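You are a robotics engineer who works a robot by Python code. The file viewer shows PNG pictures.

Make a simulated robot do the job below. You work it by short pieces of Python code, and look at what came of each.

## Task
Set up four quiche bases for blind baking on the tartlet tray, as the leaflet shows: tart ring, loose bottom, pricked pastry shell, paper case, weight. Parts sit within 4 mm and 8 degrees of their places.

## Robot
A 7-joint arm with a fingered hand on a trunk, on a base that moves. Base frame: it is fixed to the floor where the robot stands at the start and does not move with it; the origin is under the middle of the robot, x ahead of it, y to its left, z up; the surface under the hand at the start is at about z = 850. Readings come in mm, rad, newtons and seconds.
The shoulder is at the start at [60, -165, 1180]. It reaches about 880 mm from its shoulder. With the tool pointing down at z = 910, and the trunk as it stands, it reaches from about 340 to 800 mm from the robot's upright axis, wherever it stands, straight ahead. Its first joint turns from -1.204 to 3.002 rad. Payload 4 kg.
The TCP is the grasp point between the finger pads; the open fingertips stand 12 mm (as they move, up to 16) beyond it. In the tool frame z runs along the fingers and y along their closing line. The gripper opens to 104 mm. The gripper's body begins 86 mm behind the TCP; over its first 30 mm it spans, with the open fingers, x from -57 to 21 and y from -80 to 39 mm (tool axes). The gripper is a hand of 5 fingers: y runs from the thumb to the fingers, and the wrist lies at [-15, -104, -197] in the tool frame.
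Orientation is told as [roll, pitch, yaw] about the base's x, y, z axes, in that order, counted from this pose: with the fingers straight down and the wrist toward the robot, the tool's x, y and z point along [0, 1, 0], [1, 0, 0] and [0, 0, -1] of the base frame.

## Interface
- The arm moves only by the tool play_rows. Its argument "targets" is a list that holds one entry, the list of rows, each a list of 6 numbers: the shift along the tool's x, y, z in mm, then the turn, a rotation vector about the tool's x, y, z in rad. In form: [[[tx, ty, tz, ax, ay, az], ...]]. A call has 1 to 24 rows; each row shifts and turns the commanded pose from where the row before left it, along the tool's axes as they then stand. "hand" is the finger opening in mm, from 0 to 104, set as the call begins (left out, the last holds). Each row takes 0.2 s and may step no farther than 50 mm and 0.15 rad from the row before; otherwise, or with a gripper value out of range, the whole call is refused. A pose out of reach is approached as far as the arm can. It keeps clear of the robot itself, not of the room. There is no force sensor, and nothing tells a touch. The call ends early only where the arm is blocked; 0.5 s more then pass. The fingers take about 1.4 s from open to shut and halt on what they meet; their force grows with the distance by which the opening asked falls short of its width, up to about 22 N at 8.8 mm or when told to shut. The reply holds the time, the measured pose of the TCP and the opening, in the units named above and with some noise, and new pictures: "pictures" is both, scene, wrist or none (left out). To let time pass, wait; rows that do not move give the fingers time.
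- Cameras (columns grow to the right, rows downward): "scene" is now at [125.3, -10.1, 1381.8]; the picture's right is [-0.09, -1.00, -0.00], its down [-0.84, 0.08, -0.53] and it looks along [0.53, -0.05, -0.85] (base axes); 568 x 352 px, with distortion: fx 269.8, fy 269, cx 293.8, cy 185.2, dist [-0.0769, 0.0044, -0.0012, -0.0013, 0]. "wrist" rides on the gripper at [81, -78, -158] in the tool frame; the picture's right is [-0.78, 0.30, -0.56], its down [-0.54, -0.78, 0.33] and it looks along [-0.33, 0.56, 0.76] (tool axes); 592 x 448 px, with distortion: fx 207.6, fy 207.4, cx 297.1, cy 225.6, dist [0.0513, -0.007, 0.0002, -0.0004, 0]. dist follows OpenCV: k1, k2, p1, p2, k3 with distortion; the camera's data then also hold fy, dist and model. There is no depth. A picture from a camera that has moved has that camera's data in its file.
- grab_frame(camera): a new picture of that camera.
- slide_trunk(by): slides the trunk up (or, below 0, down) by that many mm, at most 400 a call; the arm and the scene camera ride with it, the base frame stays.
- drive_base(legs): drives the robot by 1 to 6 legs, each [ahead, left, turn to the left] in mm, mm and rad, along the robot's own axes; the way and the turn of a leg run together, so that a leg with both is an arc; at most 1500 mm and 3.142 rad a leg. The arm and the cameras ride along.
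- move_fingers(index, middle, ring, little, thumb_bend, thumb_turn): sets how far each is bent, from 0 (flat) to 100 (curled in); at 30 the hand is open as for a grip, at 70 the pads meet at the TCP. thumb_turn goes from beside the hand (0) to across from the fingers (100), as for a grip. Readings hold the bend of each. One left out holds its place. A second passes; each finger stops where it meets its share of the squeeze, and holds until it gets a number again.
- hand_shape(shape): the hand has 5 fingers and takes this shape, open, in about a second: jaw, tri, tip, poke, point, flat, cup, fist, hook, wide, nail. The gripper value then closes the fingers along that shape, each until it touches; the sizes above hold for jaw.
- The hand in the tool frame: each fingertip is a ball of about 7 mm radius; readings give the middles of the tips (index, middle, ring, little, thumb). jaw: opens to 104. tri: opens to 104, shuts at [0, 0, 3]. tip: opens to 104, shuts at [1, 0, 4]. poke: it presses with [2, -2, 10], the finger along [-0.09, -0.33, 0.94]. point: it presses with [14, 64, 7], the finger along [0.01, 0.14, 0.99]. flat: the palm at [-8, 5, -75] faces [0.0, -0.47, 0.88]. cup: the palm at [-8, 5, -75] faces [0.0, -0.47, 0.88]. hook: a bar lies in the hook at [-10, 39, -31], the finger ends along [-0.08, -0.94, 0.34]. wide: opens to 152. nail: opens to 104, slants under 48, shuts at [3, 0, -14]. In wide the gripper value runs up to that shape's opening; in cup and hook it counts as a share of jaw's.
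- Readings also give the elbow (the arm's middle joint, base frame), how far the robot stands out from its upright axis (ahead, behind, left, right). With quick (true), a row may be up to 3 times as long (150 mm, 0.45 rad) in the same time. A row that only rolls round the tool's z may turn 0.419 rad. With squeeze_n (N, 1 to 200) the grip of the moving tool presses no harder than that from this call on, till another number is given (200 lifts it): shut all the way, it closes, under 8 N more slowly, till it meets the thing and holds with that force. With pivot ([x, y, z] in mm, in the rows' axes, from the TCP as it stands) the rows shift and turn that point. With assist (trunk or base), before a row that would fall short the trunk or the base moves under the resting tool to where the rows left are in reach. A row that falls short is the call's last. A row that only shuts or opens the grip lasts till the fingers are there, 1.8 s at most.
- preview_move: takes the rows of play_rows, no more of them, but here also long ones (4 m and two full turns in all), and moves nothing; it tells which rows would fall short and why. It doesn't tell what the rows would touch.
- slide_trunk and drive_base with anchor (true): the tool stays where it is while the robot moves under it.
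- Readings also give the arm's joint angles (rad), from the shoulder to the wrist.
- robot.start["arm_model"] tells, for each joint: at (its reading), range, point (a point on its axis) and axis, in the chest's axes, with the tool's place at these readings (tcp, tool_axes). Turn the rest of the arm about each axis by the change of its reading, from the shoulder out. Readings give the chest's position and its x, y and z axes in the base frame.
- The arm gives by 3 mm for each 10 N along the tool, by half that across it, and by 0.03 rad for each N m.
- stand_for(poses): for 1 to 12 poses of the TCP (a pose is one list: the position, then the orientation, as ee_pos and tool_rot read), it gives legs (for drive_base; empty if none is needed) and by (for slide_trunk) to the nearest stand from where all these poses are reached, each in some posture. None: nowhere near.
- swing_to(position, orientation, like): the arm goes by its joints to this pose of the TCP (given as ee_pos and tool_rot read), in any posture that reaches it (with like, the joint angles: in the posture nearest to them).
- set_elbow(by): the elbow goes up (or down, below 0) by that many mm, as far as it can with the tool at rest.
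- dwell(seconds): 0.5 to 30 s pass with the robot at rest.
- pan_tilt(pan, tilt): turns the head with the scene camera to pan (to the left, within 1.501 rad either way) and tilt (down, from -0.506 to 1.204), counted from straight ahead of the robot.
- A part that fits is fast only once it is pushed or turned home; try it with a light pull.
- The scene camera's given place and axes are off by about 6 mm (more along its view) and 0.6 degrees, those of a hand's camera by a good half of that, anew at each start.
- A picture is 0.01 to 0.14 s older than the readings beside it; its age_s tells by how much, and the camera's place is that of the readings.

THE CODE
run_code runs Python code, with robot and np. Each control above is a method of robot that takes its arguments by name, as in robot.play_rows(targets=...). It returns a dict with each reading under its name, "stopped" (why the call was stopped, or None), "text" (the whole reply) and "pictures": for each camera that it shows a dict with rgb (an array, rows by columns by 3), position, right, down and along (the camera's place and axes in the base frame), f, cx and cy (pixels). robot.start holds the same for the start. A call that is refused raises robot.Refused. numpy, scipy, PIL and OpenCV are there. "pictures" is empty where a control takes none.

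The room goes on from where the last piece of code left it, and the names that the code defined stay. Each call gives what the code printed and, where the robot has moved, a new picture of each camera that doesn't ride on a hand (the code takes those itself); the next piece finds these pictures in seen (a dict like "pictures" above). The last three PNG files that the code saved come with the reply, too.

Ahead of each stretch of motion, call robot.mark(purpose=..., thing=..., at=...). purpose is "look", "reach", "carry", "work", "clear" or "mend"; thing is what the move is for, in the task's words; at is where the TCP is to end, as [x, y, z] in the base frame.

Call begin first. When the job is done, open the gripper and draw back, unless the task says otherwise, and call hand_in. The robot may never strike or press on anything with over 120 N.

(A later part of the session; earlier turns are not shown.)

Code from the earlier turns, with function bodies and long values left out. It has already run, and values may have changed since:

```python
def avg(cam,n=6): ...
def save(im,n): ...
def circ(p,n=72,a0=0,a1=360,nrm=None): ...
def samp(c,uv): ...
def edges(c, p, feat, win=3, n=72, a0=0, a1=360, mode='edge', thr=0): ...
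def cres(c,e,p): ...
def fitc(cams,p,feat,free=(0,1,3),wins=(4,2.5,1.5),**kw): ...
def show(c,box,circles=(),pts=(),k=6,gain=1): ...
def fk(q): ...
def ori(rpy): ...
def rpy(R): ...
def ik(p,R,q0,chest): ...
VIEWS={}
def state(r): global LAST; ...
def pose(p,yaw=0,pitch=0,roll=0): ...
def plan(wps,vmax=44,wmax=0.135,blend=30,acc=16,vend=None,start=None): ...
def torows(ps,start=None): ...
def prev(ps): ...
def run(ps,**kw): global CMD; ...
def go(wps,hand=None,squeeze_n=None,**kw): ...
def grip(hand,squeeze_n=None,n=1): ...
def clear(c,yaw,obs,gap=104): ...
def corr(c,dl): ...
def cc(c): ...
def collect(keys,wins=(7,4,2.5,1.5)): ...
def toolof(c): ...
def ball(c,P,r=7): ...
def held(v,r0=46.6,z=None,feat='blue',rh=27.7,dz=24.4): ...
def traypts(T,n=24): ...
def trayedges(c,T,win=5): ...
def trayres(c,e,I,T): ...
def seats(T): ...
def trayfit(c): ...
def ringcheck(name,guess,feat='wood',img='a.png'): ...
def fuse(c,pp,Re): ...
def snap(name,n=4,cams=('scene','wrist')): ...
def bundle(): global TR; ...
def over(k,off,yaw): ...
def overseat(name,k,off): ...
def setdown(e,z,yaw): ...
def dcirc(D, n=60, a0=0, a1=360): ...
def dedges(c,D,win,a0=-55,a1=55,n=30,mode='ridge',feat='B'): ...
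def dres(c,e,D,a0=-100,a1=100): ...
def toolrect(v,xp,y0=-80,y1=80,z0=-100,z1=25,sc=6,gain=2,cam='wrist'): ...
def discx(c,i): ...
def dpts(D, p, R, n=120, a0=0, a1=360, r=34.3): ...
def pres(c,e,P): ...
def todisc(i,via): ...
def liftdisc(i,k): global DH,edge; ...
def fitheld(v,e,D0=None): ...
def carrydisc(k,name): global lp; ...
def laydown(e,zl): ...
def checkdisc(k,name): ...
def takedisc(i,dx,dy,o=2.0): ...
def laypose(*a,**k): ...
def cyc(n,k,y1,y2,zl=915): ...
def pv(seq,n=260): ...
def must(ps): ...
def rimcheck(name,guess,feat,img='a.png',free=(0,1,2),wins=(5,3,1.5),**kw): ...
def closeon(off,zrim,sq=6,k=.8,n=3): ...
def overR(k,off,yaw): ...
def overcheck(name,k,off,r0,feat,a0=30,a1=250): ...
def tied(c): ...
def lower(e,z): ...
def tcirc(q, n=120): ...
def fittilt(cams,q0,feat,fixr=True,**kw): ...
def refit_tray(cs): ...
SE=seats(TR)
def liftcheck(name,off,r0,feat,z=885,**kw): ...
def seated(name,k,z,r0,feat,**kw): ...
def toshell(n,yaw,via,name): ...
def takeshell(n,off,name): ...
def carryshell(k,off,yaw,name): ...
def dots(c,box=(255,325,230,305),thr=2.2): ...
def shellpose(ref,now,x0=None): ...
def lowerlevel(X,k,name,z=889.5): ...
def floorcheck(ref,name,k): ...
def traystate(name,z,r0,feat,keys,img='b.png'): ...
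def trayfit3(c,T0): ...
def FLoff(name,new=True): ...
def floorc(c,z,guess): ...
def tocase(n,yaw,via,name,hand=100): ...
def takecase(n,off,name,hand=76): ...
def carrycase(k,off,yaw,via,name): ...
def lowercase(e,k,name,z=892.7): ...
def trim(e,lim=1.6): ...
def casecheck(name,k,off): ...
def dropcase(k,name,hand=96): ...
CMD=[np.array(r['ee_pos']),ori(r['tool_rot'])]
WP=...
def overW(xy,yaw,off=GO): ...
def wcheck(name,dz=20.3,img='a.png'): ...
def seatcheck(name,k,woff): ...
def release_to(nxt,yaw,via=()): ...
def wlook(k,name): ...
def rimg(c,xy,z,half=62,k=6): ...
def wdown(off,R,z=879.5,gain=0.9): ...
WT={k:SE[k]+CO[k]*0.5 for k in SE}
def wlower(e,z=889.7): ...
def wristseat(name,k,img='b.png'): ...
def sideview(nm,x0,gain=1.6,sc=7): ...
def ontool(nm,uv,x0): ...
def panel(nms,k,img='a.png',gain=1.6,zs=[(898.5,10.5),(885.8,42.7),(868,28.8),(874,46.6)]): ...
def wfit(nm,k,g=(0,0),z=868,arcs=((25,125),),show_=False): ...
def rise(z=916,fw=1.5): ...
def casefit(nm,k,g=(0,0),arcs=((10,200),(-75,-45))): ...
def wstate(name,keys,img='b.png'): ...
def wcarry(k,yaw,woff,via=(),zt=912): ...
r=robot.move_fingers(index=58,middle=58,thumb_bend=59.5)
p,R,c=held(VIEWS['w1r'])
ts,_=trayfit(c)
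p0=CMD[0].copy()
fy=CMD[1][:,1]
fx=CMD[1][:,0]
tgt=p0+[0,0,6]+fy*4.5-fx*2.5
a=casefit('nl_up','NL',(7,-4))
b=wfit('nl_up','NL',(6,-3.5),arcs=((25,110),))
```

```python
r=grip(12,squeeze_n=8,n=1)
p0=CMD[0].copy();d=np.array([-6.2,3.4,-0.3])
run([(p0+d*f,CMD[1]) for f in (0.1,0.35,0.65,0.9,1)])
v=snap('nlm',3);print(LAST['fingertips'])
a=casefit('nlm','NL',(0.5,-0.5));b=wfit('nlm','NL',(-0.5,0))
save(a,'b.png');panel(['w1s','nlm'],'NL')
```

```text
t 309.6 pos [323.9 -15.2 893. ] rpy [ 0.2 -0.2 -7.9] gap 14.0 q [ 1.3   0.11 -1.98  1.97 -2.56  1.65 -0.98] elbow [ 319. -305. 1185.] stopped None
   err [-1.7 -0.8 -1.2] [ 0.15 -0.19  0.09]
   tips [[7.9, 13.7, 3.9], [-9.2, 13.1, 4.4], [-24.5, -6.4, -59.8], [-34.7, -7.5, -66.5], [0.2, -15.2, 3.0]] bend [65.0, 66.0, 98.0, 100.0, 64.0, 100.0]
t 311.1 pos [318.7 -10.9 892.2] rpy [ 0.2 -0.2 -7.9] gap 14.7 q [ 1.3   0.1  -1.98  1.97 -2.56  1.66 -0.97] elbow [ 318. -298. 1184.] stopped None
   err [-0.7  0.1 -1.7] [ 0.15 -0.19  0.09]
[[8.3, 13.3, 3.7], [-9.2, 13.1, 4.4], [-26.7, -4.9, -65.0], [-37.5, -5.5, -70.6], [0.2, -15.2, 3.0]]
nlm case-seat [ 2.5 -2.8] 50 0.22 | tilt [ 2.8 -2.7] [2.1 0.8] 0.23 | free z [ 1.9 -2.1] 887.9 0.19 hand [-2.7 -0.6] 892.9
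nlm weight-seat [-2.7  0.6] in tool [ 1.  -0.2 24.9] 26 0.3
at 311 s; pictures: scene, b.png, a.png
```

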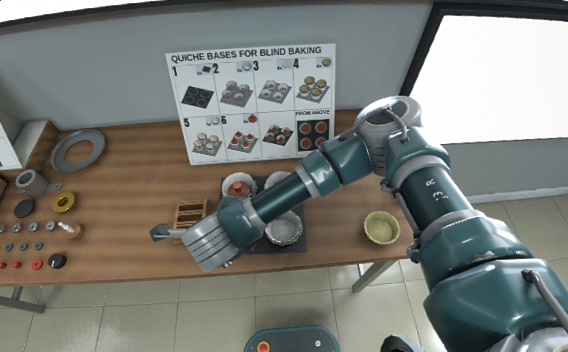

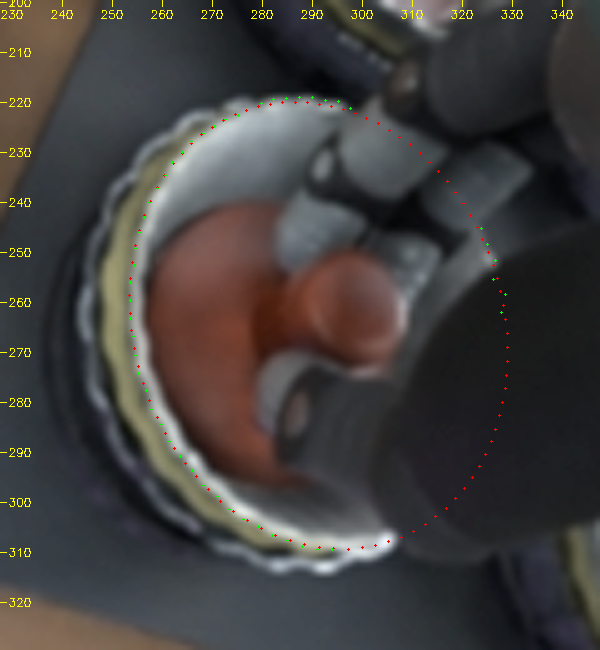

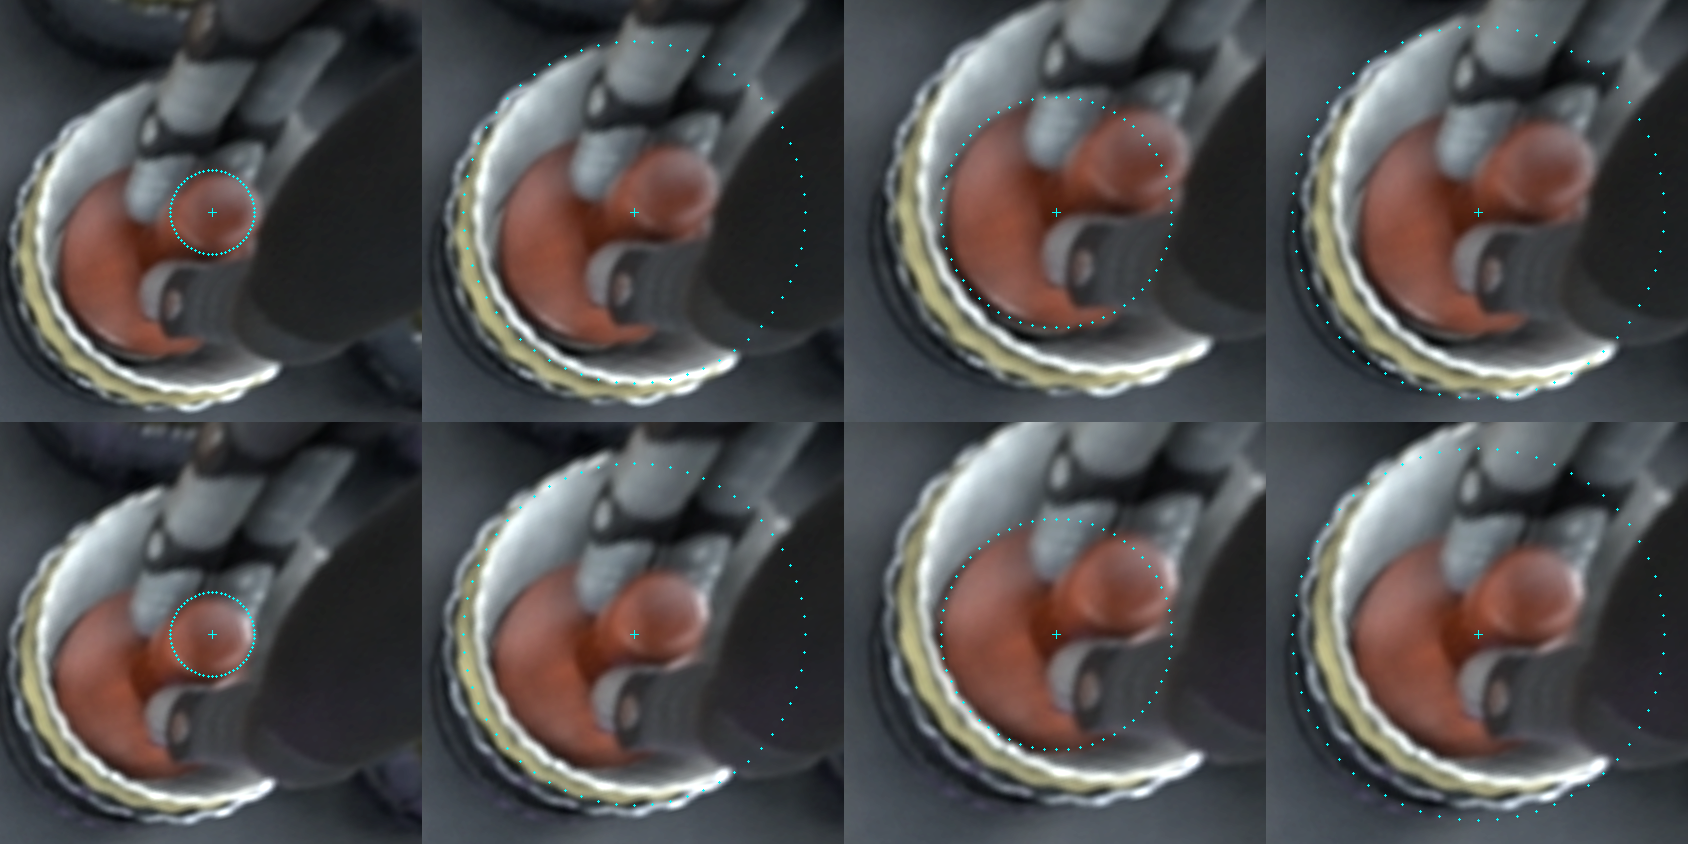

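```python
p0=CMD[0].copy();d=np.array([-3.2,2.6,-0.3])
run([(p0+d*f,CMD[1]) for f in (0.3,0.7,1)])
v=snap('nlm2',3);print(LAST['fingertips'])
a=casefit('nlm2','NL',(0,-0.5));b=wfit('nlm2','NL',(-4,2.5),arcs=((20,90),))
save(a,'b.png');panel(['nlm','nlm2'],'NL')
```

```text
t 312.5 pos [316.3  -7.6 893.2] rpy [ 0.2 -0.2 -7.9] gap 13.0 q [ 1.29  0.09 -1.98  1.97 -2.55  1.67 -0.96] elbow [ 320. -294. 1183.] stopped None
   err [ 0.1  0.8 -0.4] [ 0.15 -0.19  0.09]
[[9.4, 14.3, 3.5], [-9.2, 13.1, 4.4], [-25.5, -4.6, -64.6], [-37.3, -6.5, -70.8], [0.2, -15.2, 3.0]]
nlm2 case-seat [-0.8  0.9] 49 0.2 | tilt [-0.5  0.9] [1.8 0.6] 0.19 | free z [-1.2  1.4] 887.3 0.21 hand [-6.2  3.4] 893.0
nlm2 weight-seat [-5.   2.9] in tool [-0.5  1.2 24.9] 30 0.19
at 313 s; pictures: scene, b.png, a.png
```

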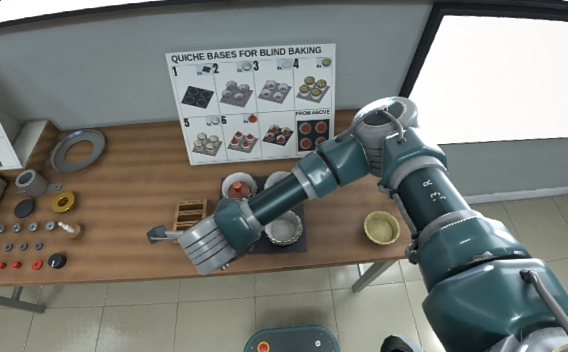

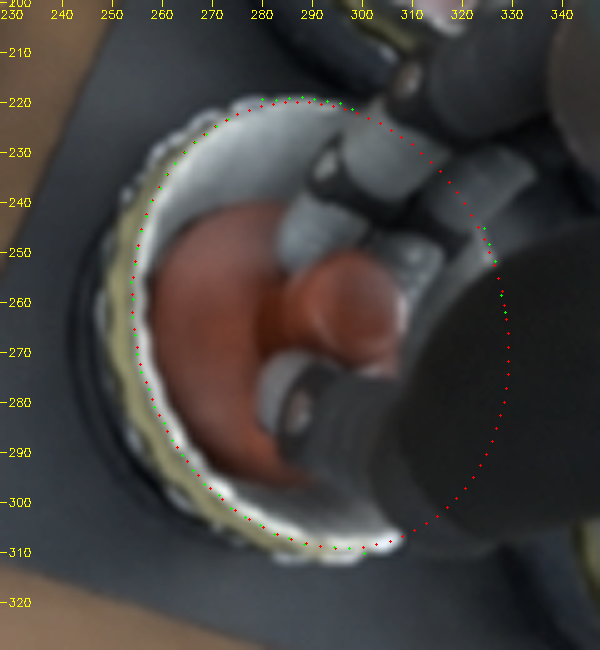

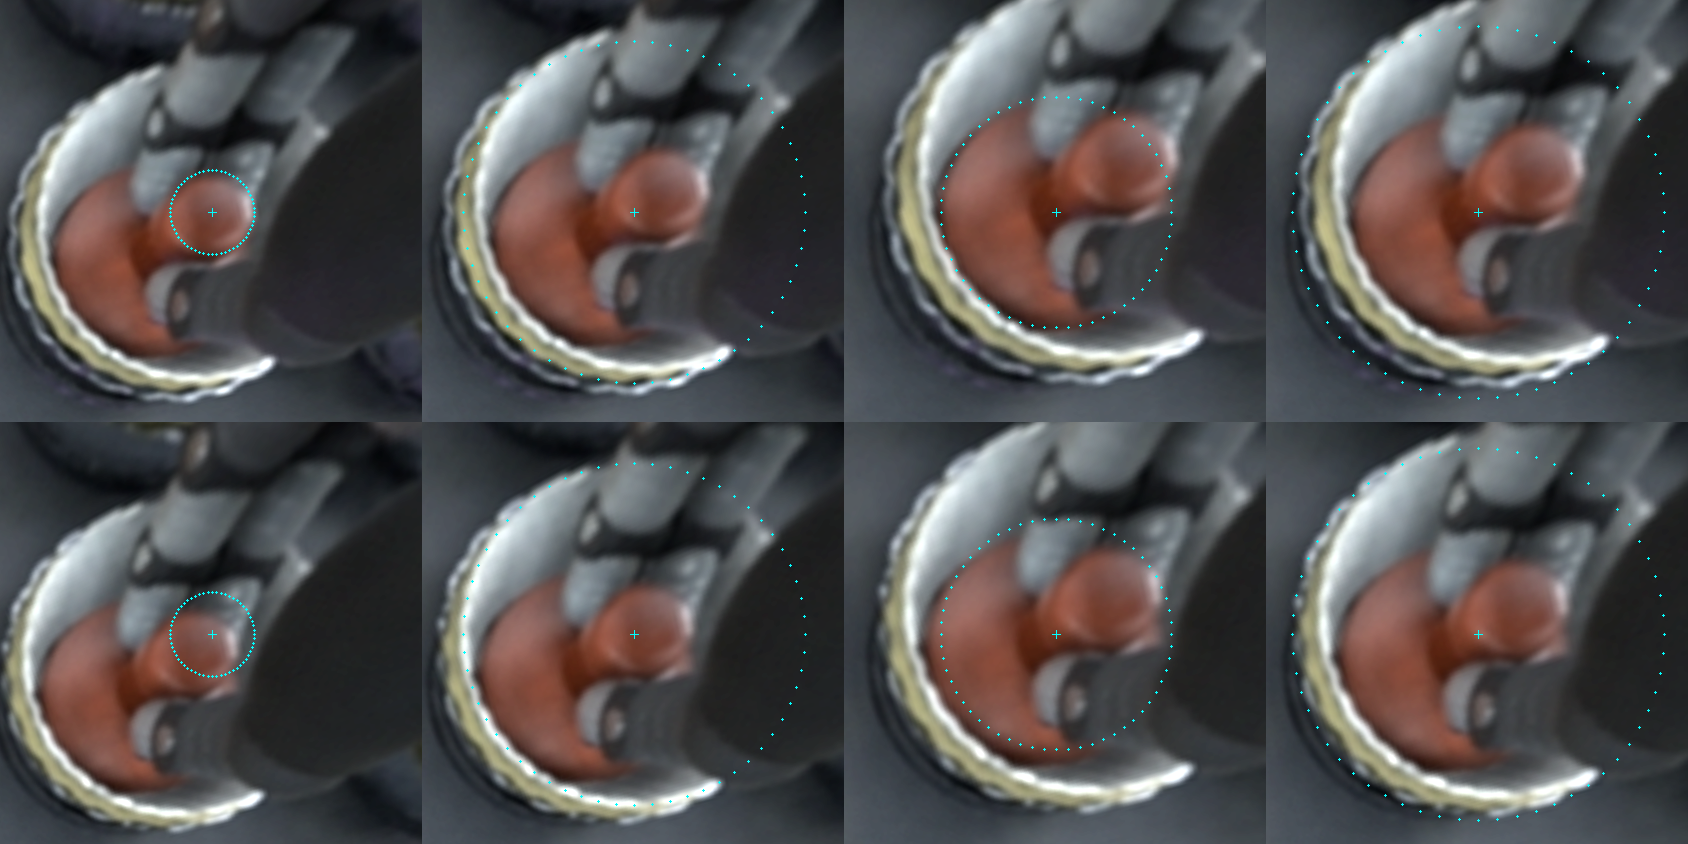

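```python
p0=CMD[0].copy();d=np.array([4.2,-2.6,0])
run([(p0+d*f+[0,0,z],CMD[1]) for f,z in ((0.15,2.2),(0.55,3),(0.9,2.4),(1,0.5))])
v=snap('nlm3',3);print(LAST['fingertips'])
a=casefit('nlm3','NL',(0,0));b=wfit('nlm3','NL',(-0.5,0.3))
save(b,'b.png');panel(['nlm3'],'NL')
```

```text
t 313.7 pos [318.6 -10.7 893. ] rpy [ 0.3 -0.1 -7.9] gap 13.8 q [ 1.3   0.1  -1.98  1.98 -2.55  1.66 -0.96] elbow [ 318. -300. 1183.] stopped None
   err [-1.8  0.3 -1.1] [ 0.28 -0.1   0.09]
[[9.6, 13.1, 4.0], [-9.2, 13.1, 4.4], [-25.5, -4.6, -64.6], [-37.3, -6.5, -70.8], [0.2, -15.2, 3.0]]
nlm3 case-seat [-0.9  0.7] 48 0.21 | tilt [-0.7  0.6] [ 1.6 -0.2] 0.21 | free z [-1.3  1.1] 887.2 0.23 hand [-2.8 -0.1] 893.7
nlm3 weight-seat [-2.1 -0.8] in tool [-0.8  0.8 25.7] 30 0.18
at 314 s; pictures: scene, b.png, a.png
```

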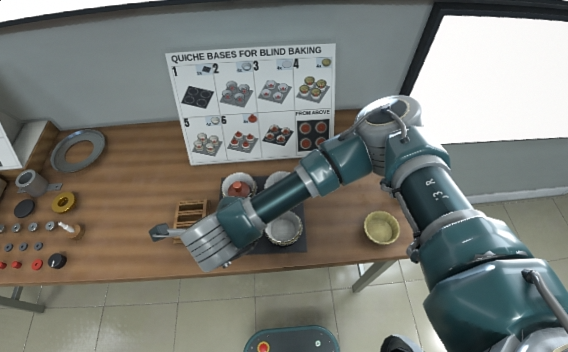

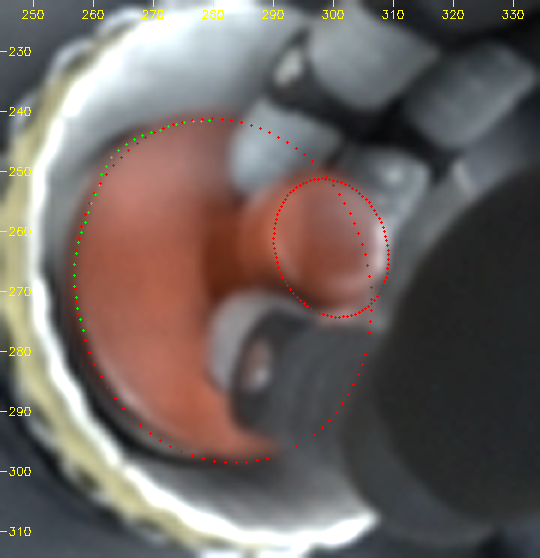

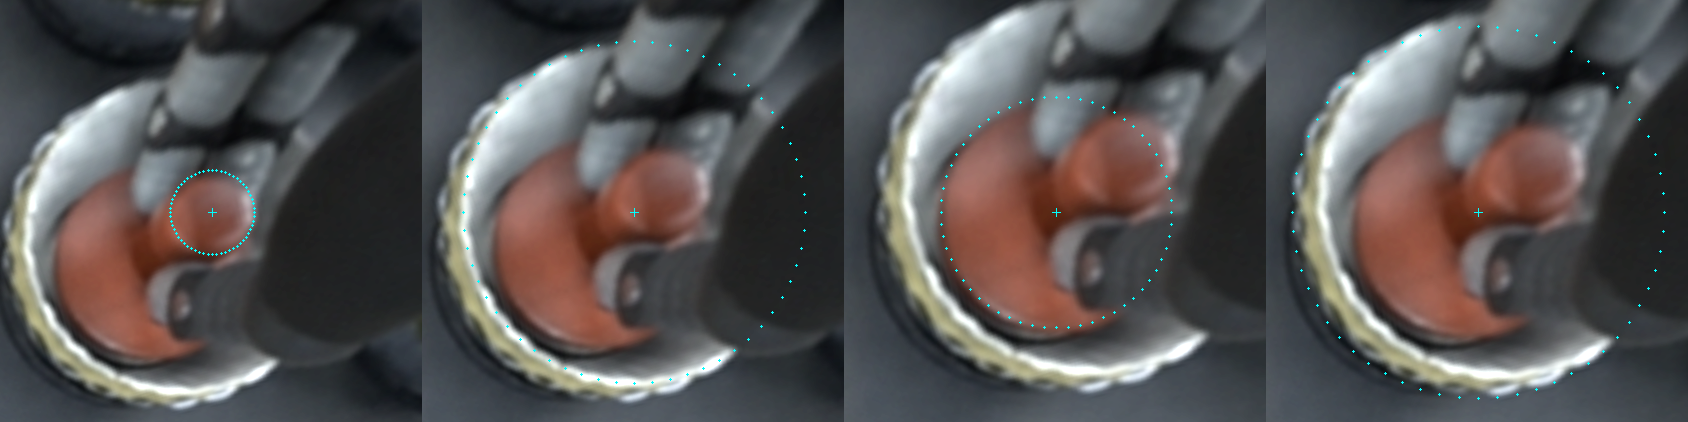

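```python
robot.mark(purpose='clear',thing='weight',at=[*CMD[0][:2],918])
r=grip(31,n=1)
v=snap('nlr',3)
a=casefit('nlr','NL',(0,0));b=wfit('nlr','NL',(-0.5,0.3))
save(b,'b.png');panel(['nlr'],'NL')
```

```text
t 315.4 pos [318.6 -10.7 893.2] rpy [ 0.2 -0.1 -7.9] gap 29.3 q [ 1.3   0.1  -1.98  1.98 -2.55  1.66 -0.96] elbow [ 318. -300. 1183.] stopped None
   err [-1.8  0.3 -0.9] [ 0.16 -0.08  0.09]
   tips [[8.8, 22.8, 3.8], [-9.0, 22.1, 3.6], [-25.2, -6.3, -56.6], [-37.5, -7.4, -61.4], [0.0, -23.0, 3.5]] bend [58.0, 58.0, 96.0, 96.0, 59.0, 100.0]
nlr case-seat [-0.9  1. ] 49 0.23 | tilt [-0.7  0.9] [ 1.3 -0. ] 0.18 | free z [-1.2  1.3] 887.0 0.24 hand [-2.9 -0.1] 893.9
nlr weight-seat [-2.5 -0.1] in tool [ 0.   0.4 25.9] 30 0.25
at 315 s; pictures: scene, b.png, a.png
```

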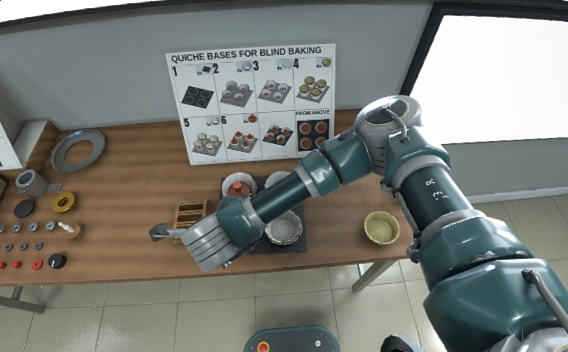

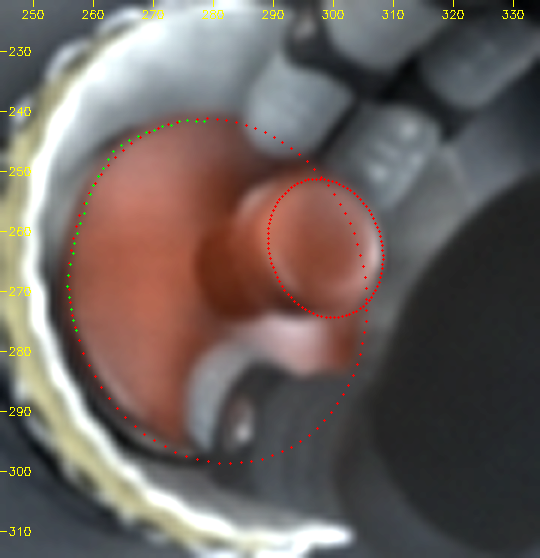

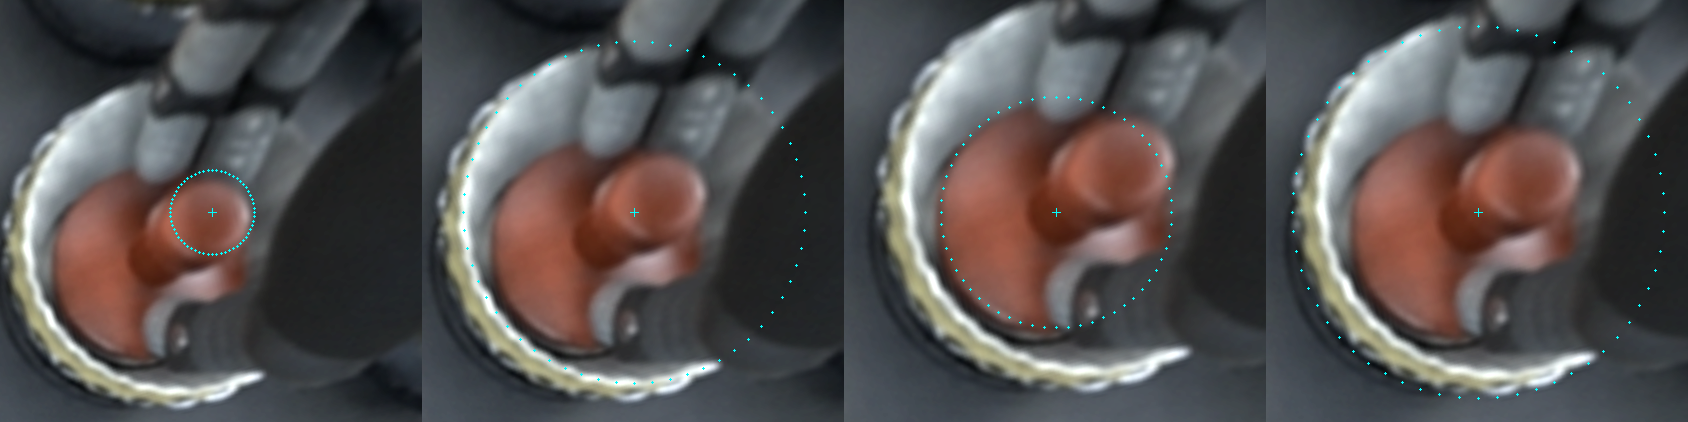

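```python
yaw=-15
GO=np.array([0.2,1.8])
t=overW(WP['w0'],yaw,GO)
p0=CMD[0].copy()
up=[(p0+[0,0,4],CMD[1]),(p0+[0,0,12],CMD[1]),(p0+[0,0,24],CMD[1])]
must(up);run(up)
ps=plan([pose([350,-52,942],-9),pose([455,-200,944],yaw),pose([*t,934],yaw),pose([*t,912],yaw)],vmax=44,acc=14,vend=8,blend=25)
must(ps)
robot.mark(purpose='reach',thing='weight',at=[*t,883])
r=run(ps,hand=38)
off,R,q=wlook('w0','w0h')
wstate('w0h',['FL','FR','NL'])
```

```text
3 every row is in reach
t 316.4 pos [319.9 -12.1 919.5] rpy [-0.2  0.1 -7.8] gap 29.3 q [ 1.34  0.1  -1.94  2.01 -2.5   1.7  -0.98] elbow [ 321. -300. 1198.] stopped None
   err [-0.5 -1.1  1.4] [-0.21  0.15  0.15]
11 every row is in reach
t 319.0 pos [ 498.9 -258.3  909.9] rpy [  0.    0.1 -15.2] gap 35.7 q [ 1.46  0.74 -1.97  1.82 -2.5   1.14 -1.42] elbow [ 256. -500. 1247.] stopped None
   err [ 0.3 -1.9 -2.1] [ 0.01  0.06 -0.18]
[ 500.7 -256.3  858.    28.8] 0.11 in tool [ 1.5  2.3 52.1] p [ 498.1 -257.4  910.1]
tray [375.625 -67.942  -0.035 848.274 112.945] [12, 21, 24, 20]
FL case [ 3.2 -0.5] r43.2 m0.11 n63
FR case [ 1.  -1.4] r43.3 m0.10 n67
NL case [-1.3  1.6] r43.2 m0.11 n62
NR case [0.1 0.6] r42.7 m0.22 n69
at 319 s; pictures: scene, a.png, b.png
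```

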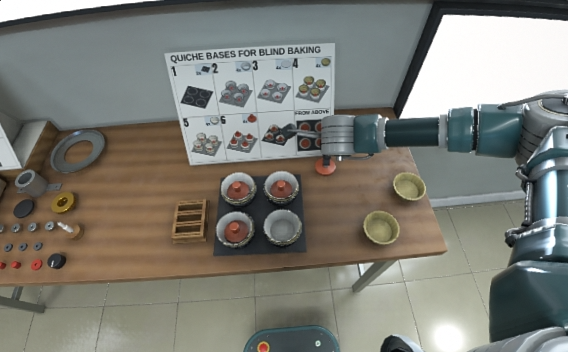

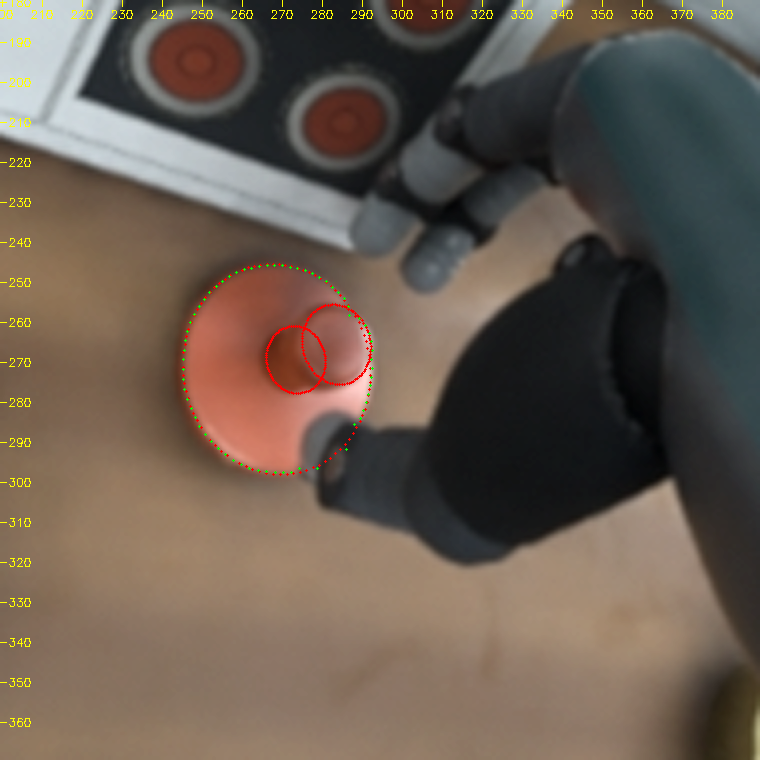

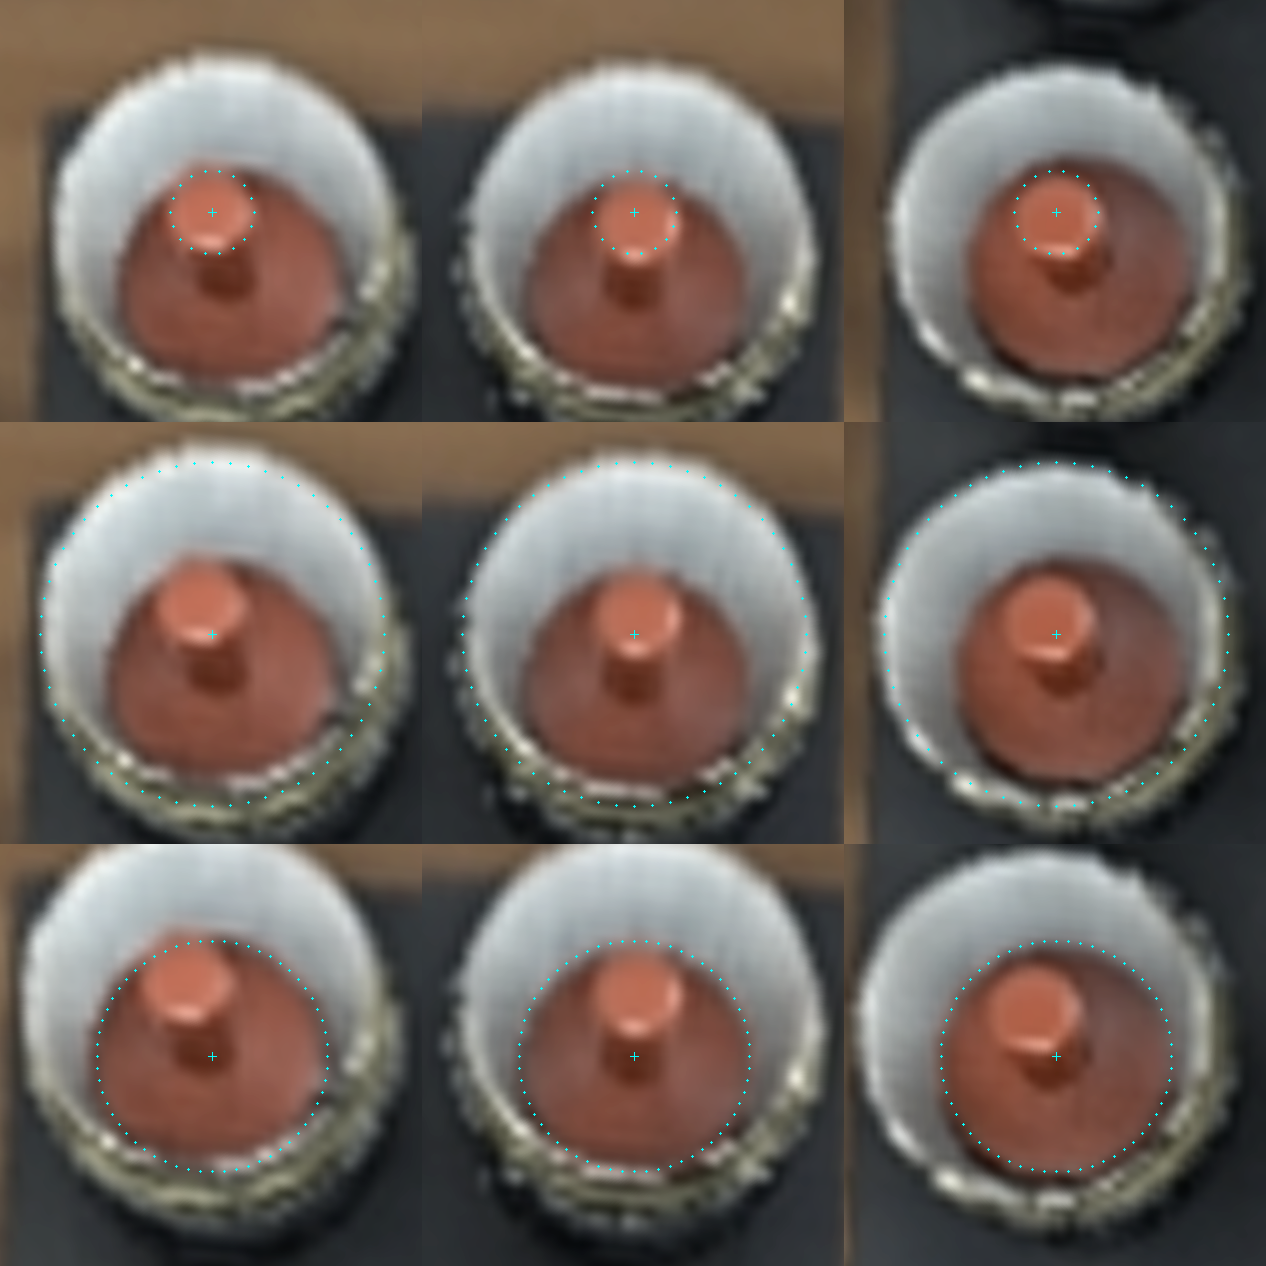

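```python
p_,R_,c_=held(VIEWS['w0h'])
save(show(c_,(0,230,100,400),[],[],k=4,gain=1.3),'c.png')
wdown(off,R,z=884,gain=0.6)
off,R,q=wlook('w0','w0d')
if np.linalg.norm(off[:2]-GO)<2.5:
    r=grip(8,squeeze_n=9,n=1)
    off,R,q=wlook('w0','w0g')
```

```text
t 320.2 pos [ 499.5 -256.1  882. ] rpy [  0.   -0.1 -15.2] gap 35.7 q [ 1.4   0.71 -1.98  1.77 -2.55  1.1  -1.4 ] elbow [ 258. -489. 1231.] stopped None
   err [ 0.4 -0.4 -2. ] [-0.01 -0.06 -0.18]
[ 501.  -256.5  858.    28.8] 0.2 in tool [-0.8  1.6 24.9] p [ 499.6 -255.4  882.9]
t 321.3 pos [ 499.6 -256.3  881.9] rpy [  0.   -0.1 -15.2] gap 18.2 q [ 1.4   0.71 -1.98  1.77 -2.55  1.1  -1.39] elbow [ 258. -489. 1231.] stopped None
   err [ 0.5 -0.6 -2.1] [-0.01 -0.06 -0.18]
   tips [[9.1, 14.9, 2.6], [-8.5, 16.0, 4.1], [-24.3, -7.0, -60.2], [-36.0, -7.0, -64.3], [0.8, -14.4, 1.5]] bend [65.0, 64.0, 98.0, 99.0, 63.0, 100.0]
[ 501.9 -256.9  858.    28.8] 0.2 in tool [-0.7  2.5 24.7] p [ 499.6 -255.6  882.7]
at 321 s; pictures: scene, c.png, a.png
```

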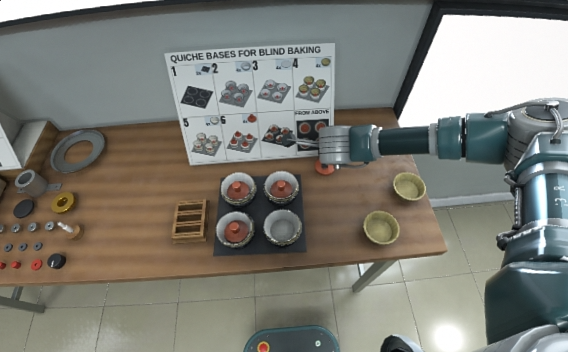

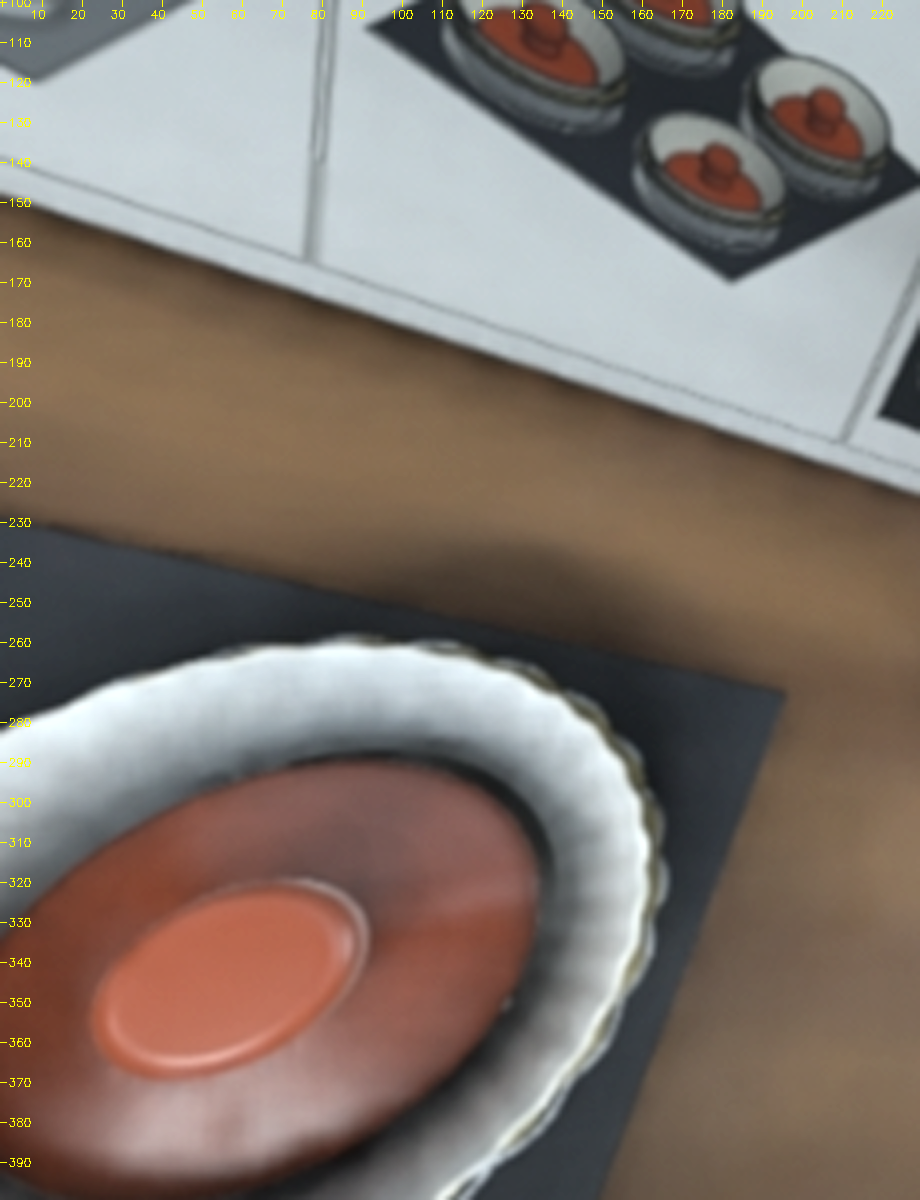

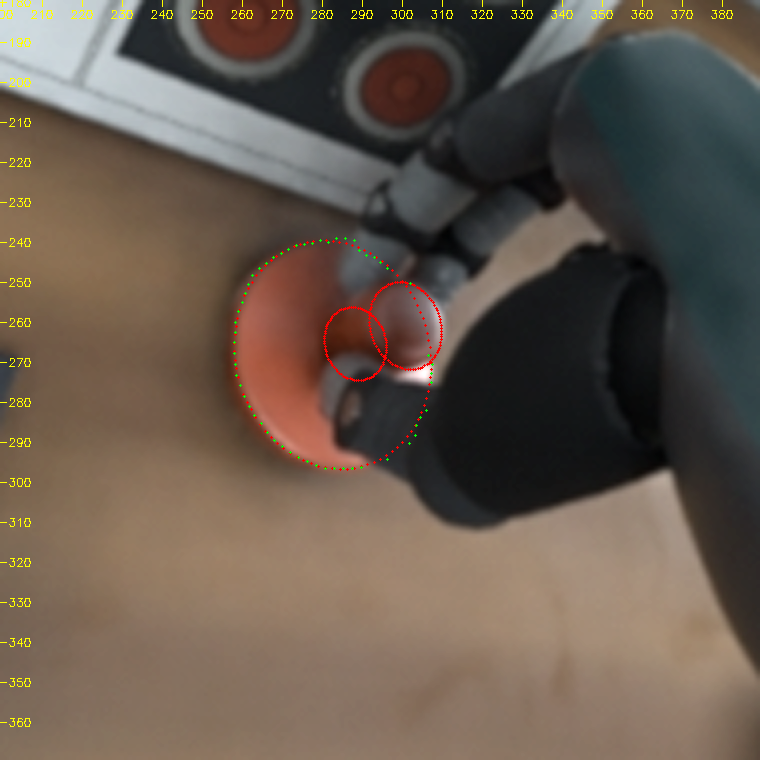

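```python
woff=np.array([0.0,1.8]);yaw=-15
p0=CMD[0].copy();t=overW(WT['NR'],yaw,woff)
ps=[(p0+[0,0,0.5],CMD[1]),(p0+[0,0,3],CMD[1])]+plan([(np.r_[p0[:2],918],CMD[1]),pose([465,-250,946],-15),pose([365,-185,950],yaw),pose([*t,946],yaw),pose([*t,916],yaw)],vmax=44,acc=8,vend=6,blend=20,start=(p0+[0,0,3],CMD[1]))
must(ps+[pose([*t,903],yaw),pose([*t,892],yaw)])
robot.mark(purpose='carry',thing='weight',at=[*SE['NR'],893])
r=run(ps)
v=snap('w0o',3);p,R,c=held(v);print(LAST['fingertips'])
a=casefit('w0o','NR',(0,0));b=wfit('w0o','NR',(0,0),z=p[2]-24.7,arcs=((25,165),))
save(a,'a.png');save(b,'c.png')
```

```text
17 every row is in reach
t 324.6 pos [ 316.8 -122.3  916. ] rpy [  0.   -0.1 -15.2] gap 15.8 q [ 1.38  0.39 -2.03  2.23 -2.56  1.69 -0.88] elbow [ 306. -396. 1213.] stopped None
   err [ 1.3 -0.6  0. ] [-0.01 -0.06 -0.18]
[[8.1, 13.6, 2.5], [-9.2, 15.2, 3.9], [-24.5, -4.3, -66.0], [-37.3, -5.6, -70.3], [-1.2, -13.4, 2.7]]
w0o case-seat [-0.3  0.1] 46 0.21 | tilt [-0.2 -0. ] [ 1.1 -0.1] 0.16 | free z [-0.4  0.3] 886.5 0.22 hand [-1.4  2.8] 915.8
w0o weight-seat [0.4 1.2] in tool [-1.1  2.2 24.7] 25 0.23
at 325 s; pictures: scene, a.png, c.png
```

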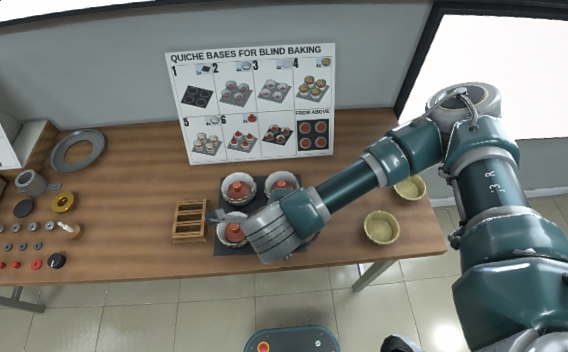

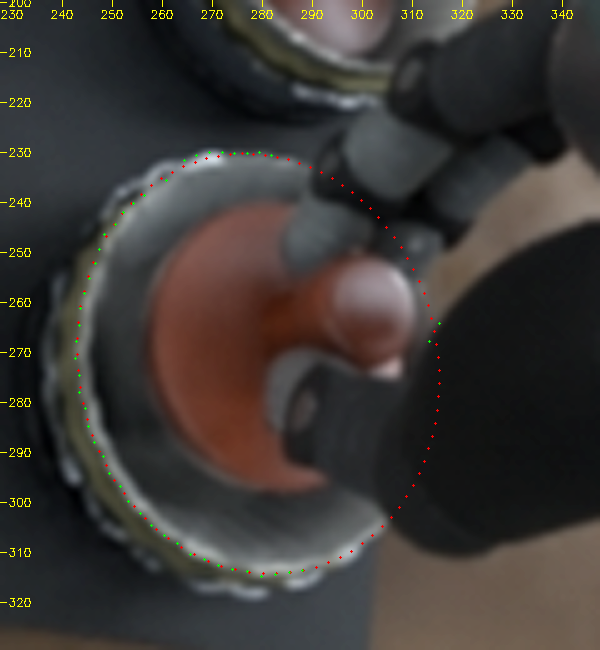

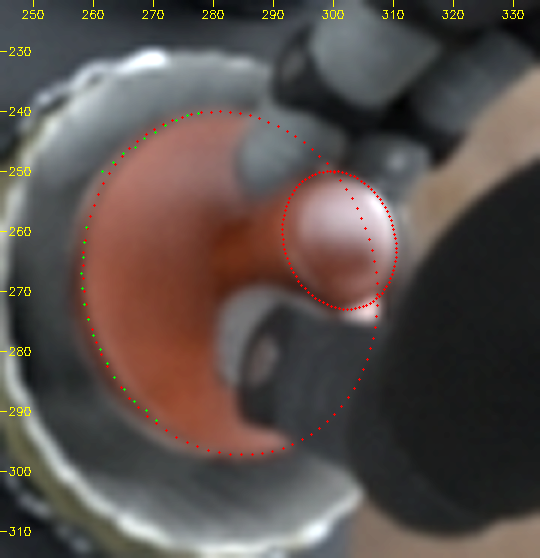

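```python
wlower(np.array([0.2,1.0]),z=893.2)
v=snap('w0s',3);p,R,c=held(v);print(LAST['fingertips'])
a=casefit('w0s','NR',(0,0));b=wfit('w0s','NR',(0,0),z=p[2]-24.7)
save(b,'c.png');panel(['w0s'],'NR')
```

```text
t 325.7 pos [ 315.3 -121.8  892.8] rpy [  0.   -0.1 -15.2] gap 15.8 q [ 1.34  0.38 -2.07  2.2  -2.62  1.66 -0.86] elbow [ 305. -392. 1201.] stopped None
   err [ 0.   0.9 -0.4] [-0.01 -0.06 -0.18]
[[8.1, 13.6, 2.5], [-9.2, 15.2, 3.9], [-24.5, -4.3, -66.0], [-37.3, -5.6, -70.3], [-1.2, -13.4, 2.7]]
w0s case-seat [0.  0.1] 45 0.19 | tilt [ 0.1 -0.2] [ 1.  -0.8] 0.14 | free z [-0.2  0.3] 886.5 0.19 hand [-3.1  2. ] 892.8
w0s weight-seat [-1.4 -0.8] in tool [-2.3  2.3 24.7] 30 0.19
at 326 s; pictures: scene, c.png, a.png
```

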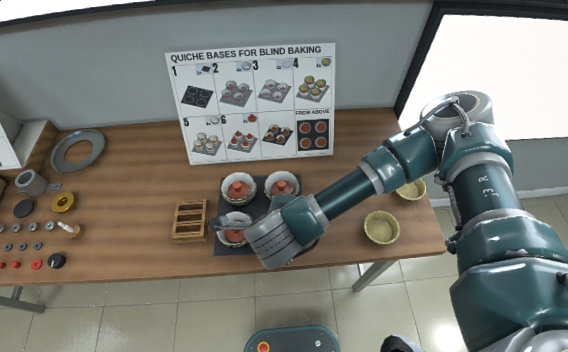

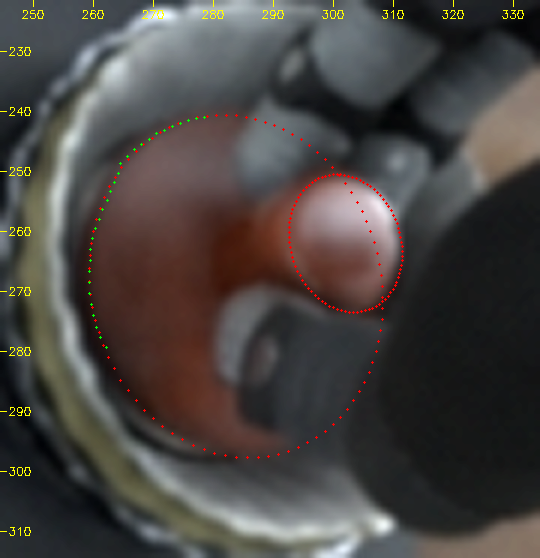

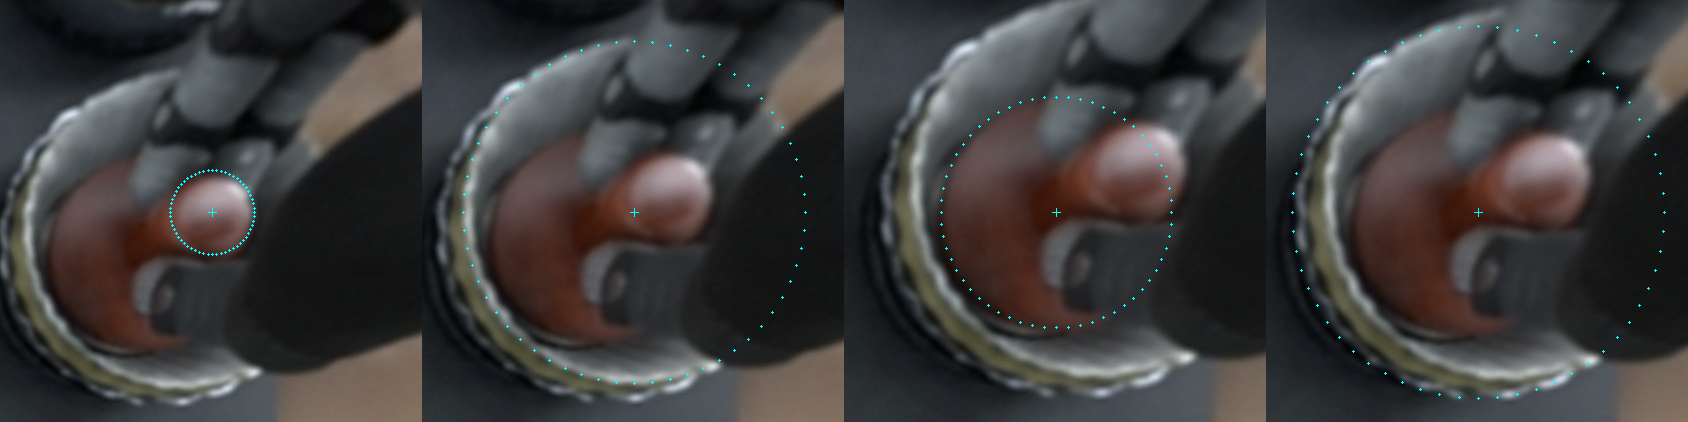

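```python
robot.mark(purpose='clear',thing='weight',at=[*CMD[0][:2],918])
r=grip(32,n=1)
v=snap('w0r',3)
a=casefit('w0r','NR',(0,0));b=wfit('w0r','NR',(-0.5,-0.3))
save(b,'c.png');panel(['w0r'],'NR')
wristseat('w0r','NL');wristseat('w0r','FL',img='b.png')
```

```text
t 327.3 pos [ 315.3 -122.   892.8] rpy [  0.   -0.1 -15.2] gap 31.3 q [ 1.35  0.38 -2.07  2.2  -2.61  1.66 -0.86] elbow [ 305. -392. 1201.] stopped None
   err [ 0.   0.7 -0.4] [-0.01 -0.06 -0.18]
   tips [[8.1, 23.5, 3.7], [-9.2, 23.2, 4.1], [-25.7, -6.4, -56.0], [-36.8, -8.0, -61.7], [0.1, -23.7, 2.7]] bend [57.0, 58.0, 95.0, 96.0, 58.0, 100.0]
w0r case-seat [-0.1  0. ] 46 0.21 | tilt [ 0.  -0.3] [ 0.9 -1.1] 0.16 | free z [-0.4  0.5] 887.3 0.21 hand [-3.1  1.8] 892.8
w0r weight-seat [-1.8 -0.7] in tool [-2.1  1.9 24.8] 30 0.2
NL ts [ 0.9 -1.7] case [-0.8  1.8] 885.8 0.33 weight [-2.5 -0. ] 0.57
FL ts [ 0.9 -1.7] case [ 3.2 -0.8] 886.4 0.11 weight [1.9 1.4] 0.54
at 327 s; pictures: scene, c.png, a.png, b.png
```

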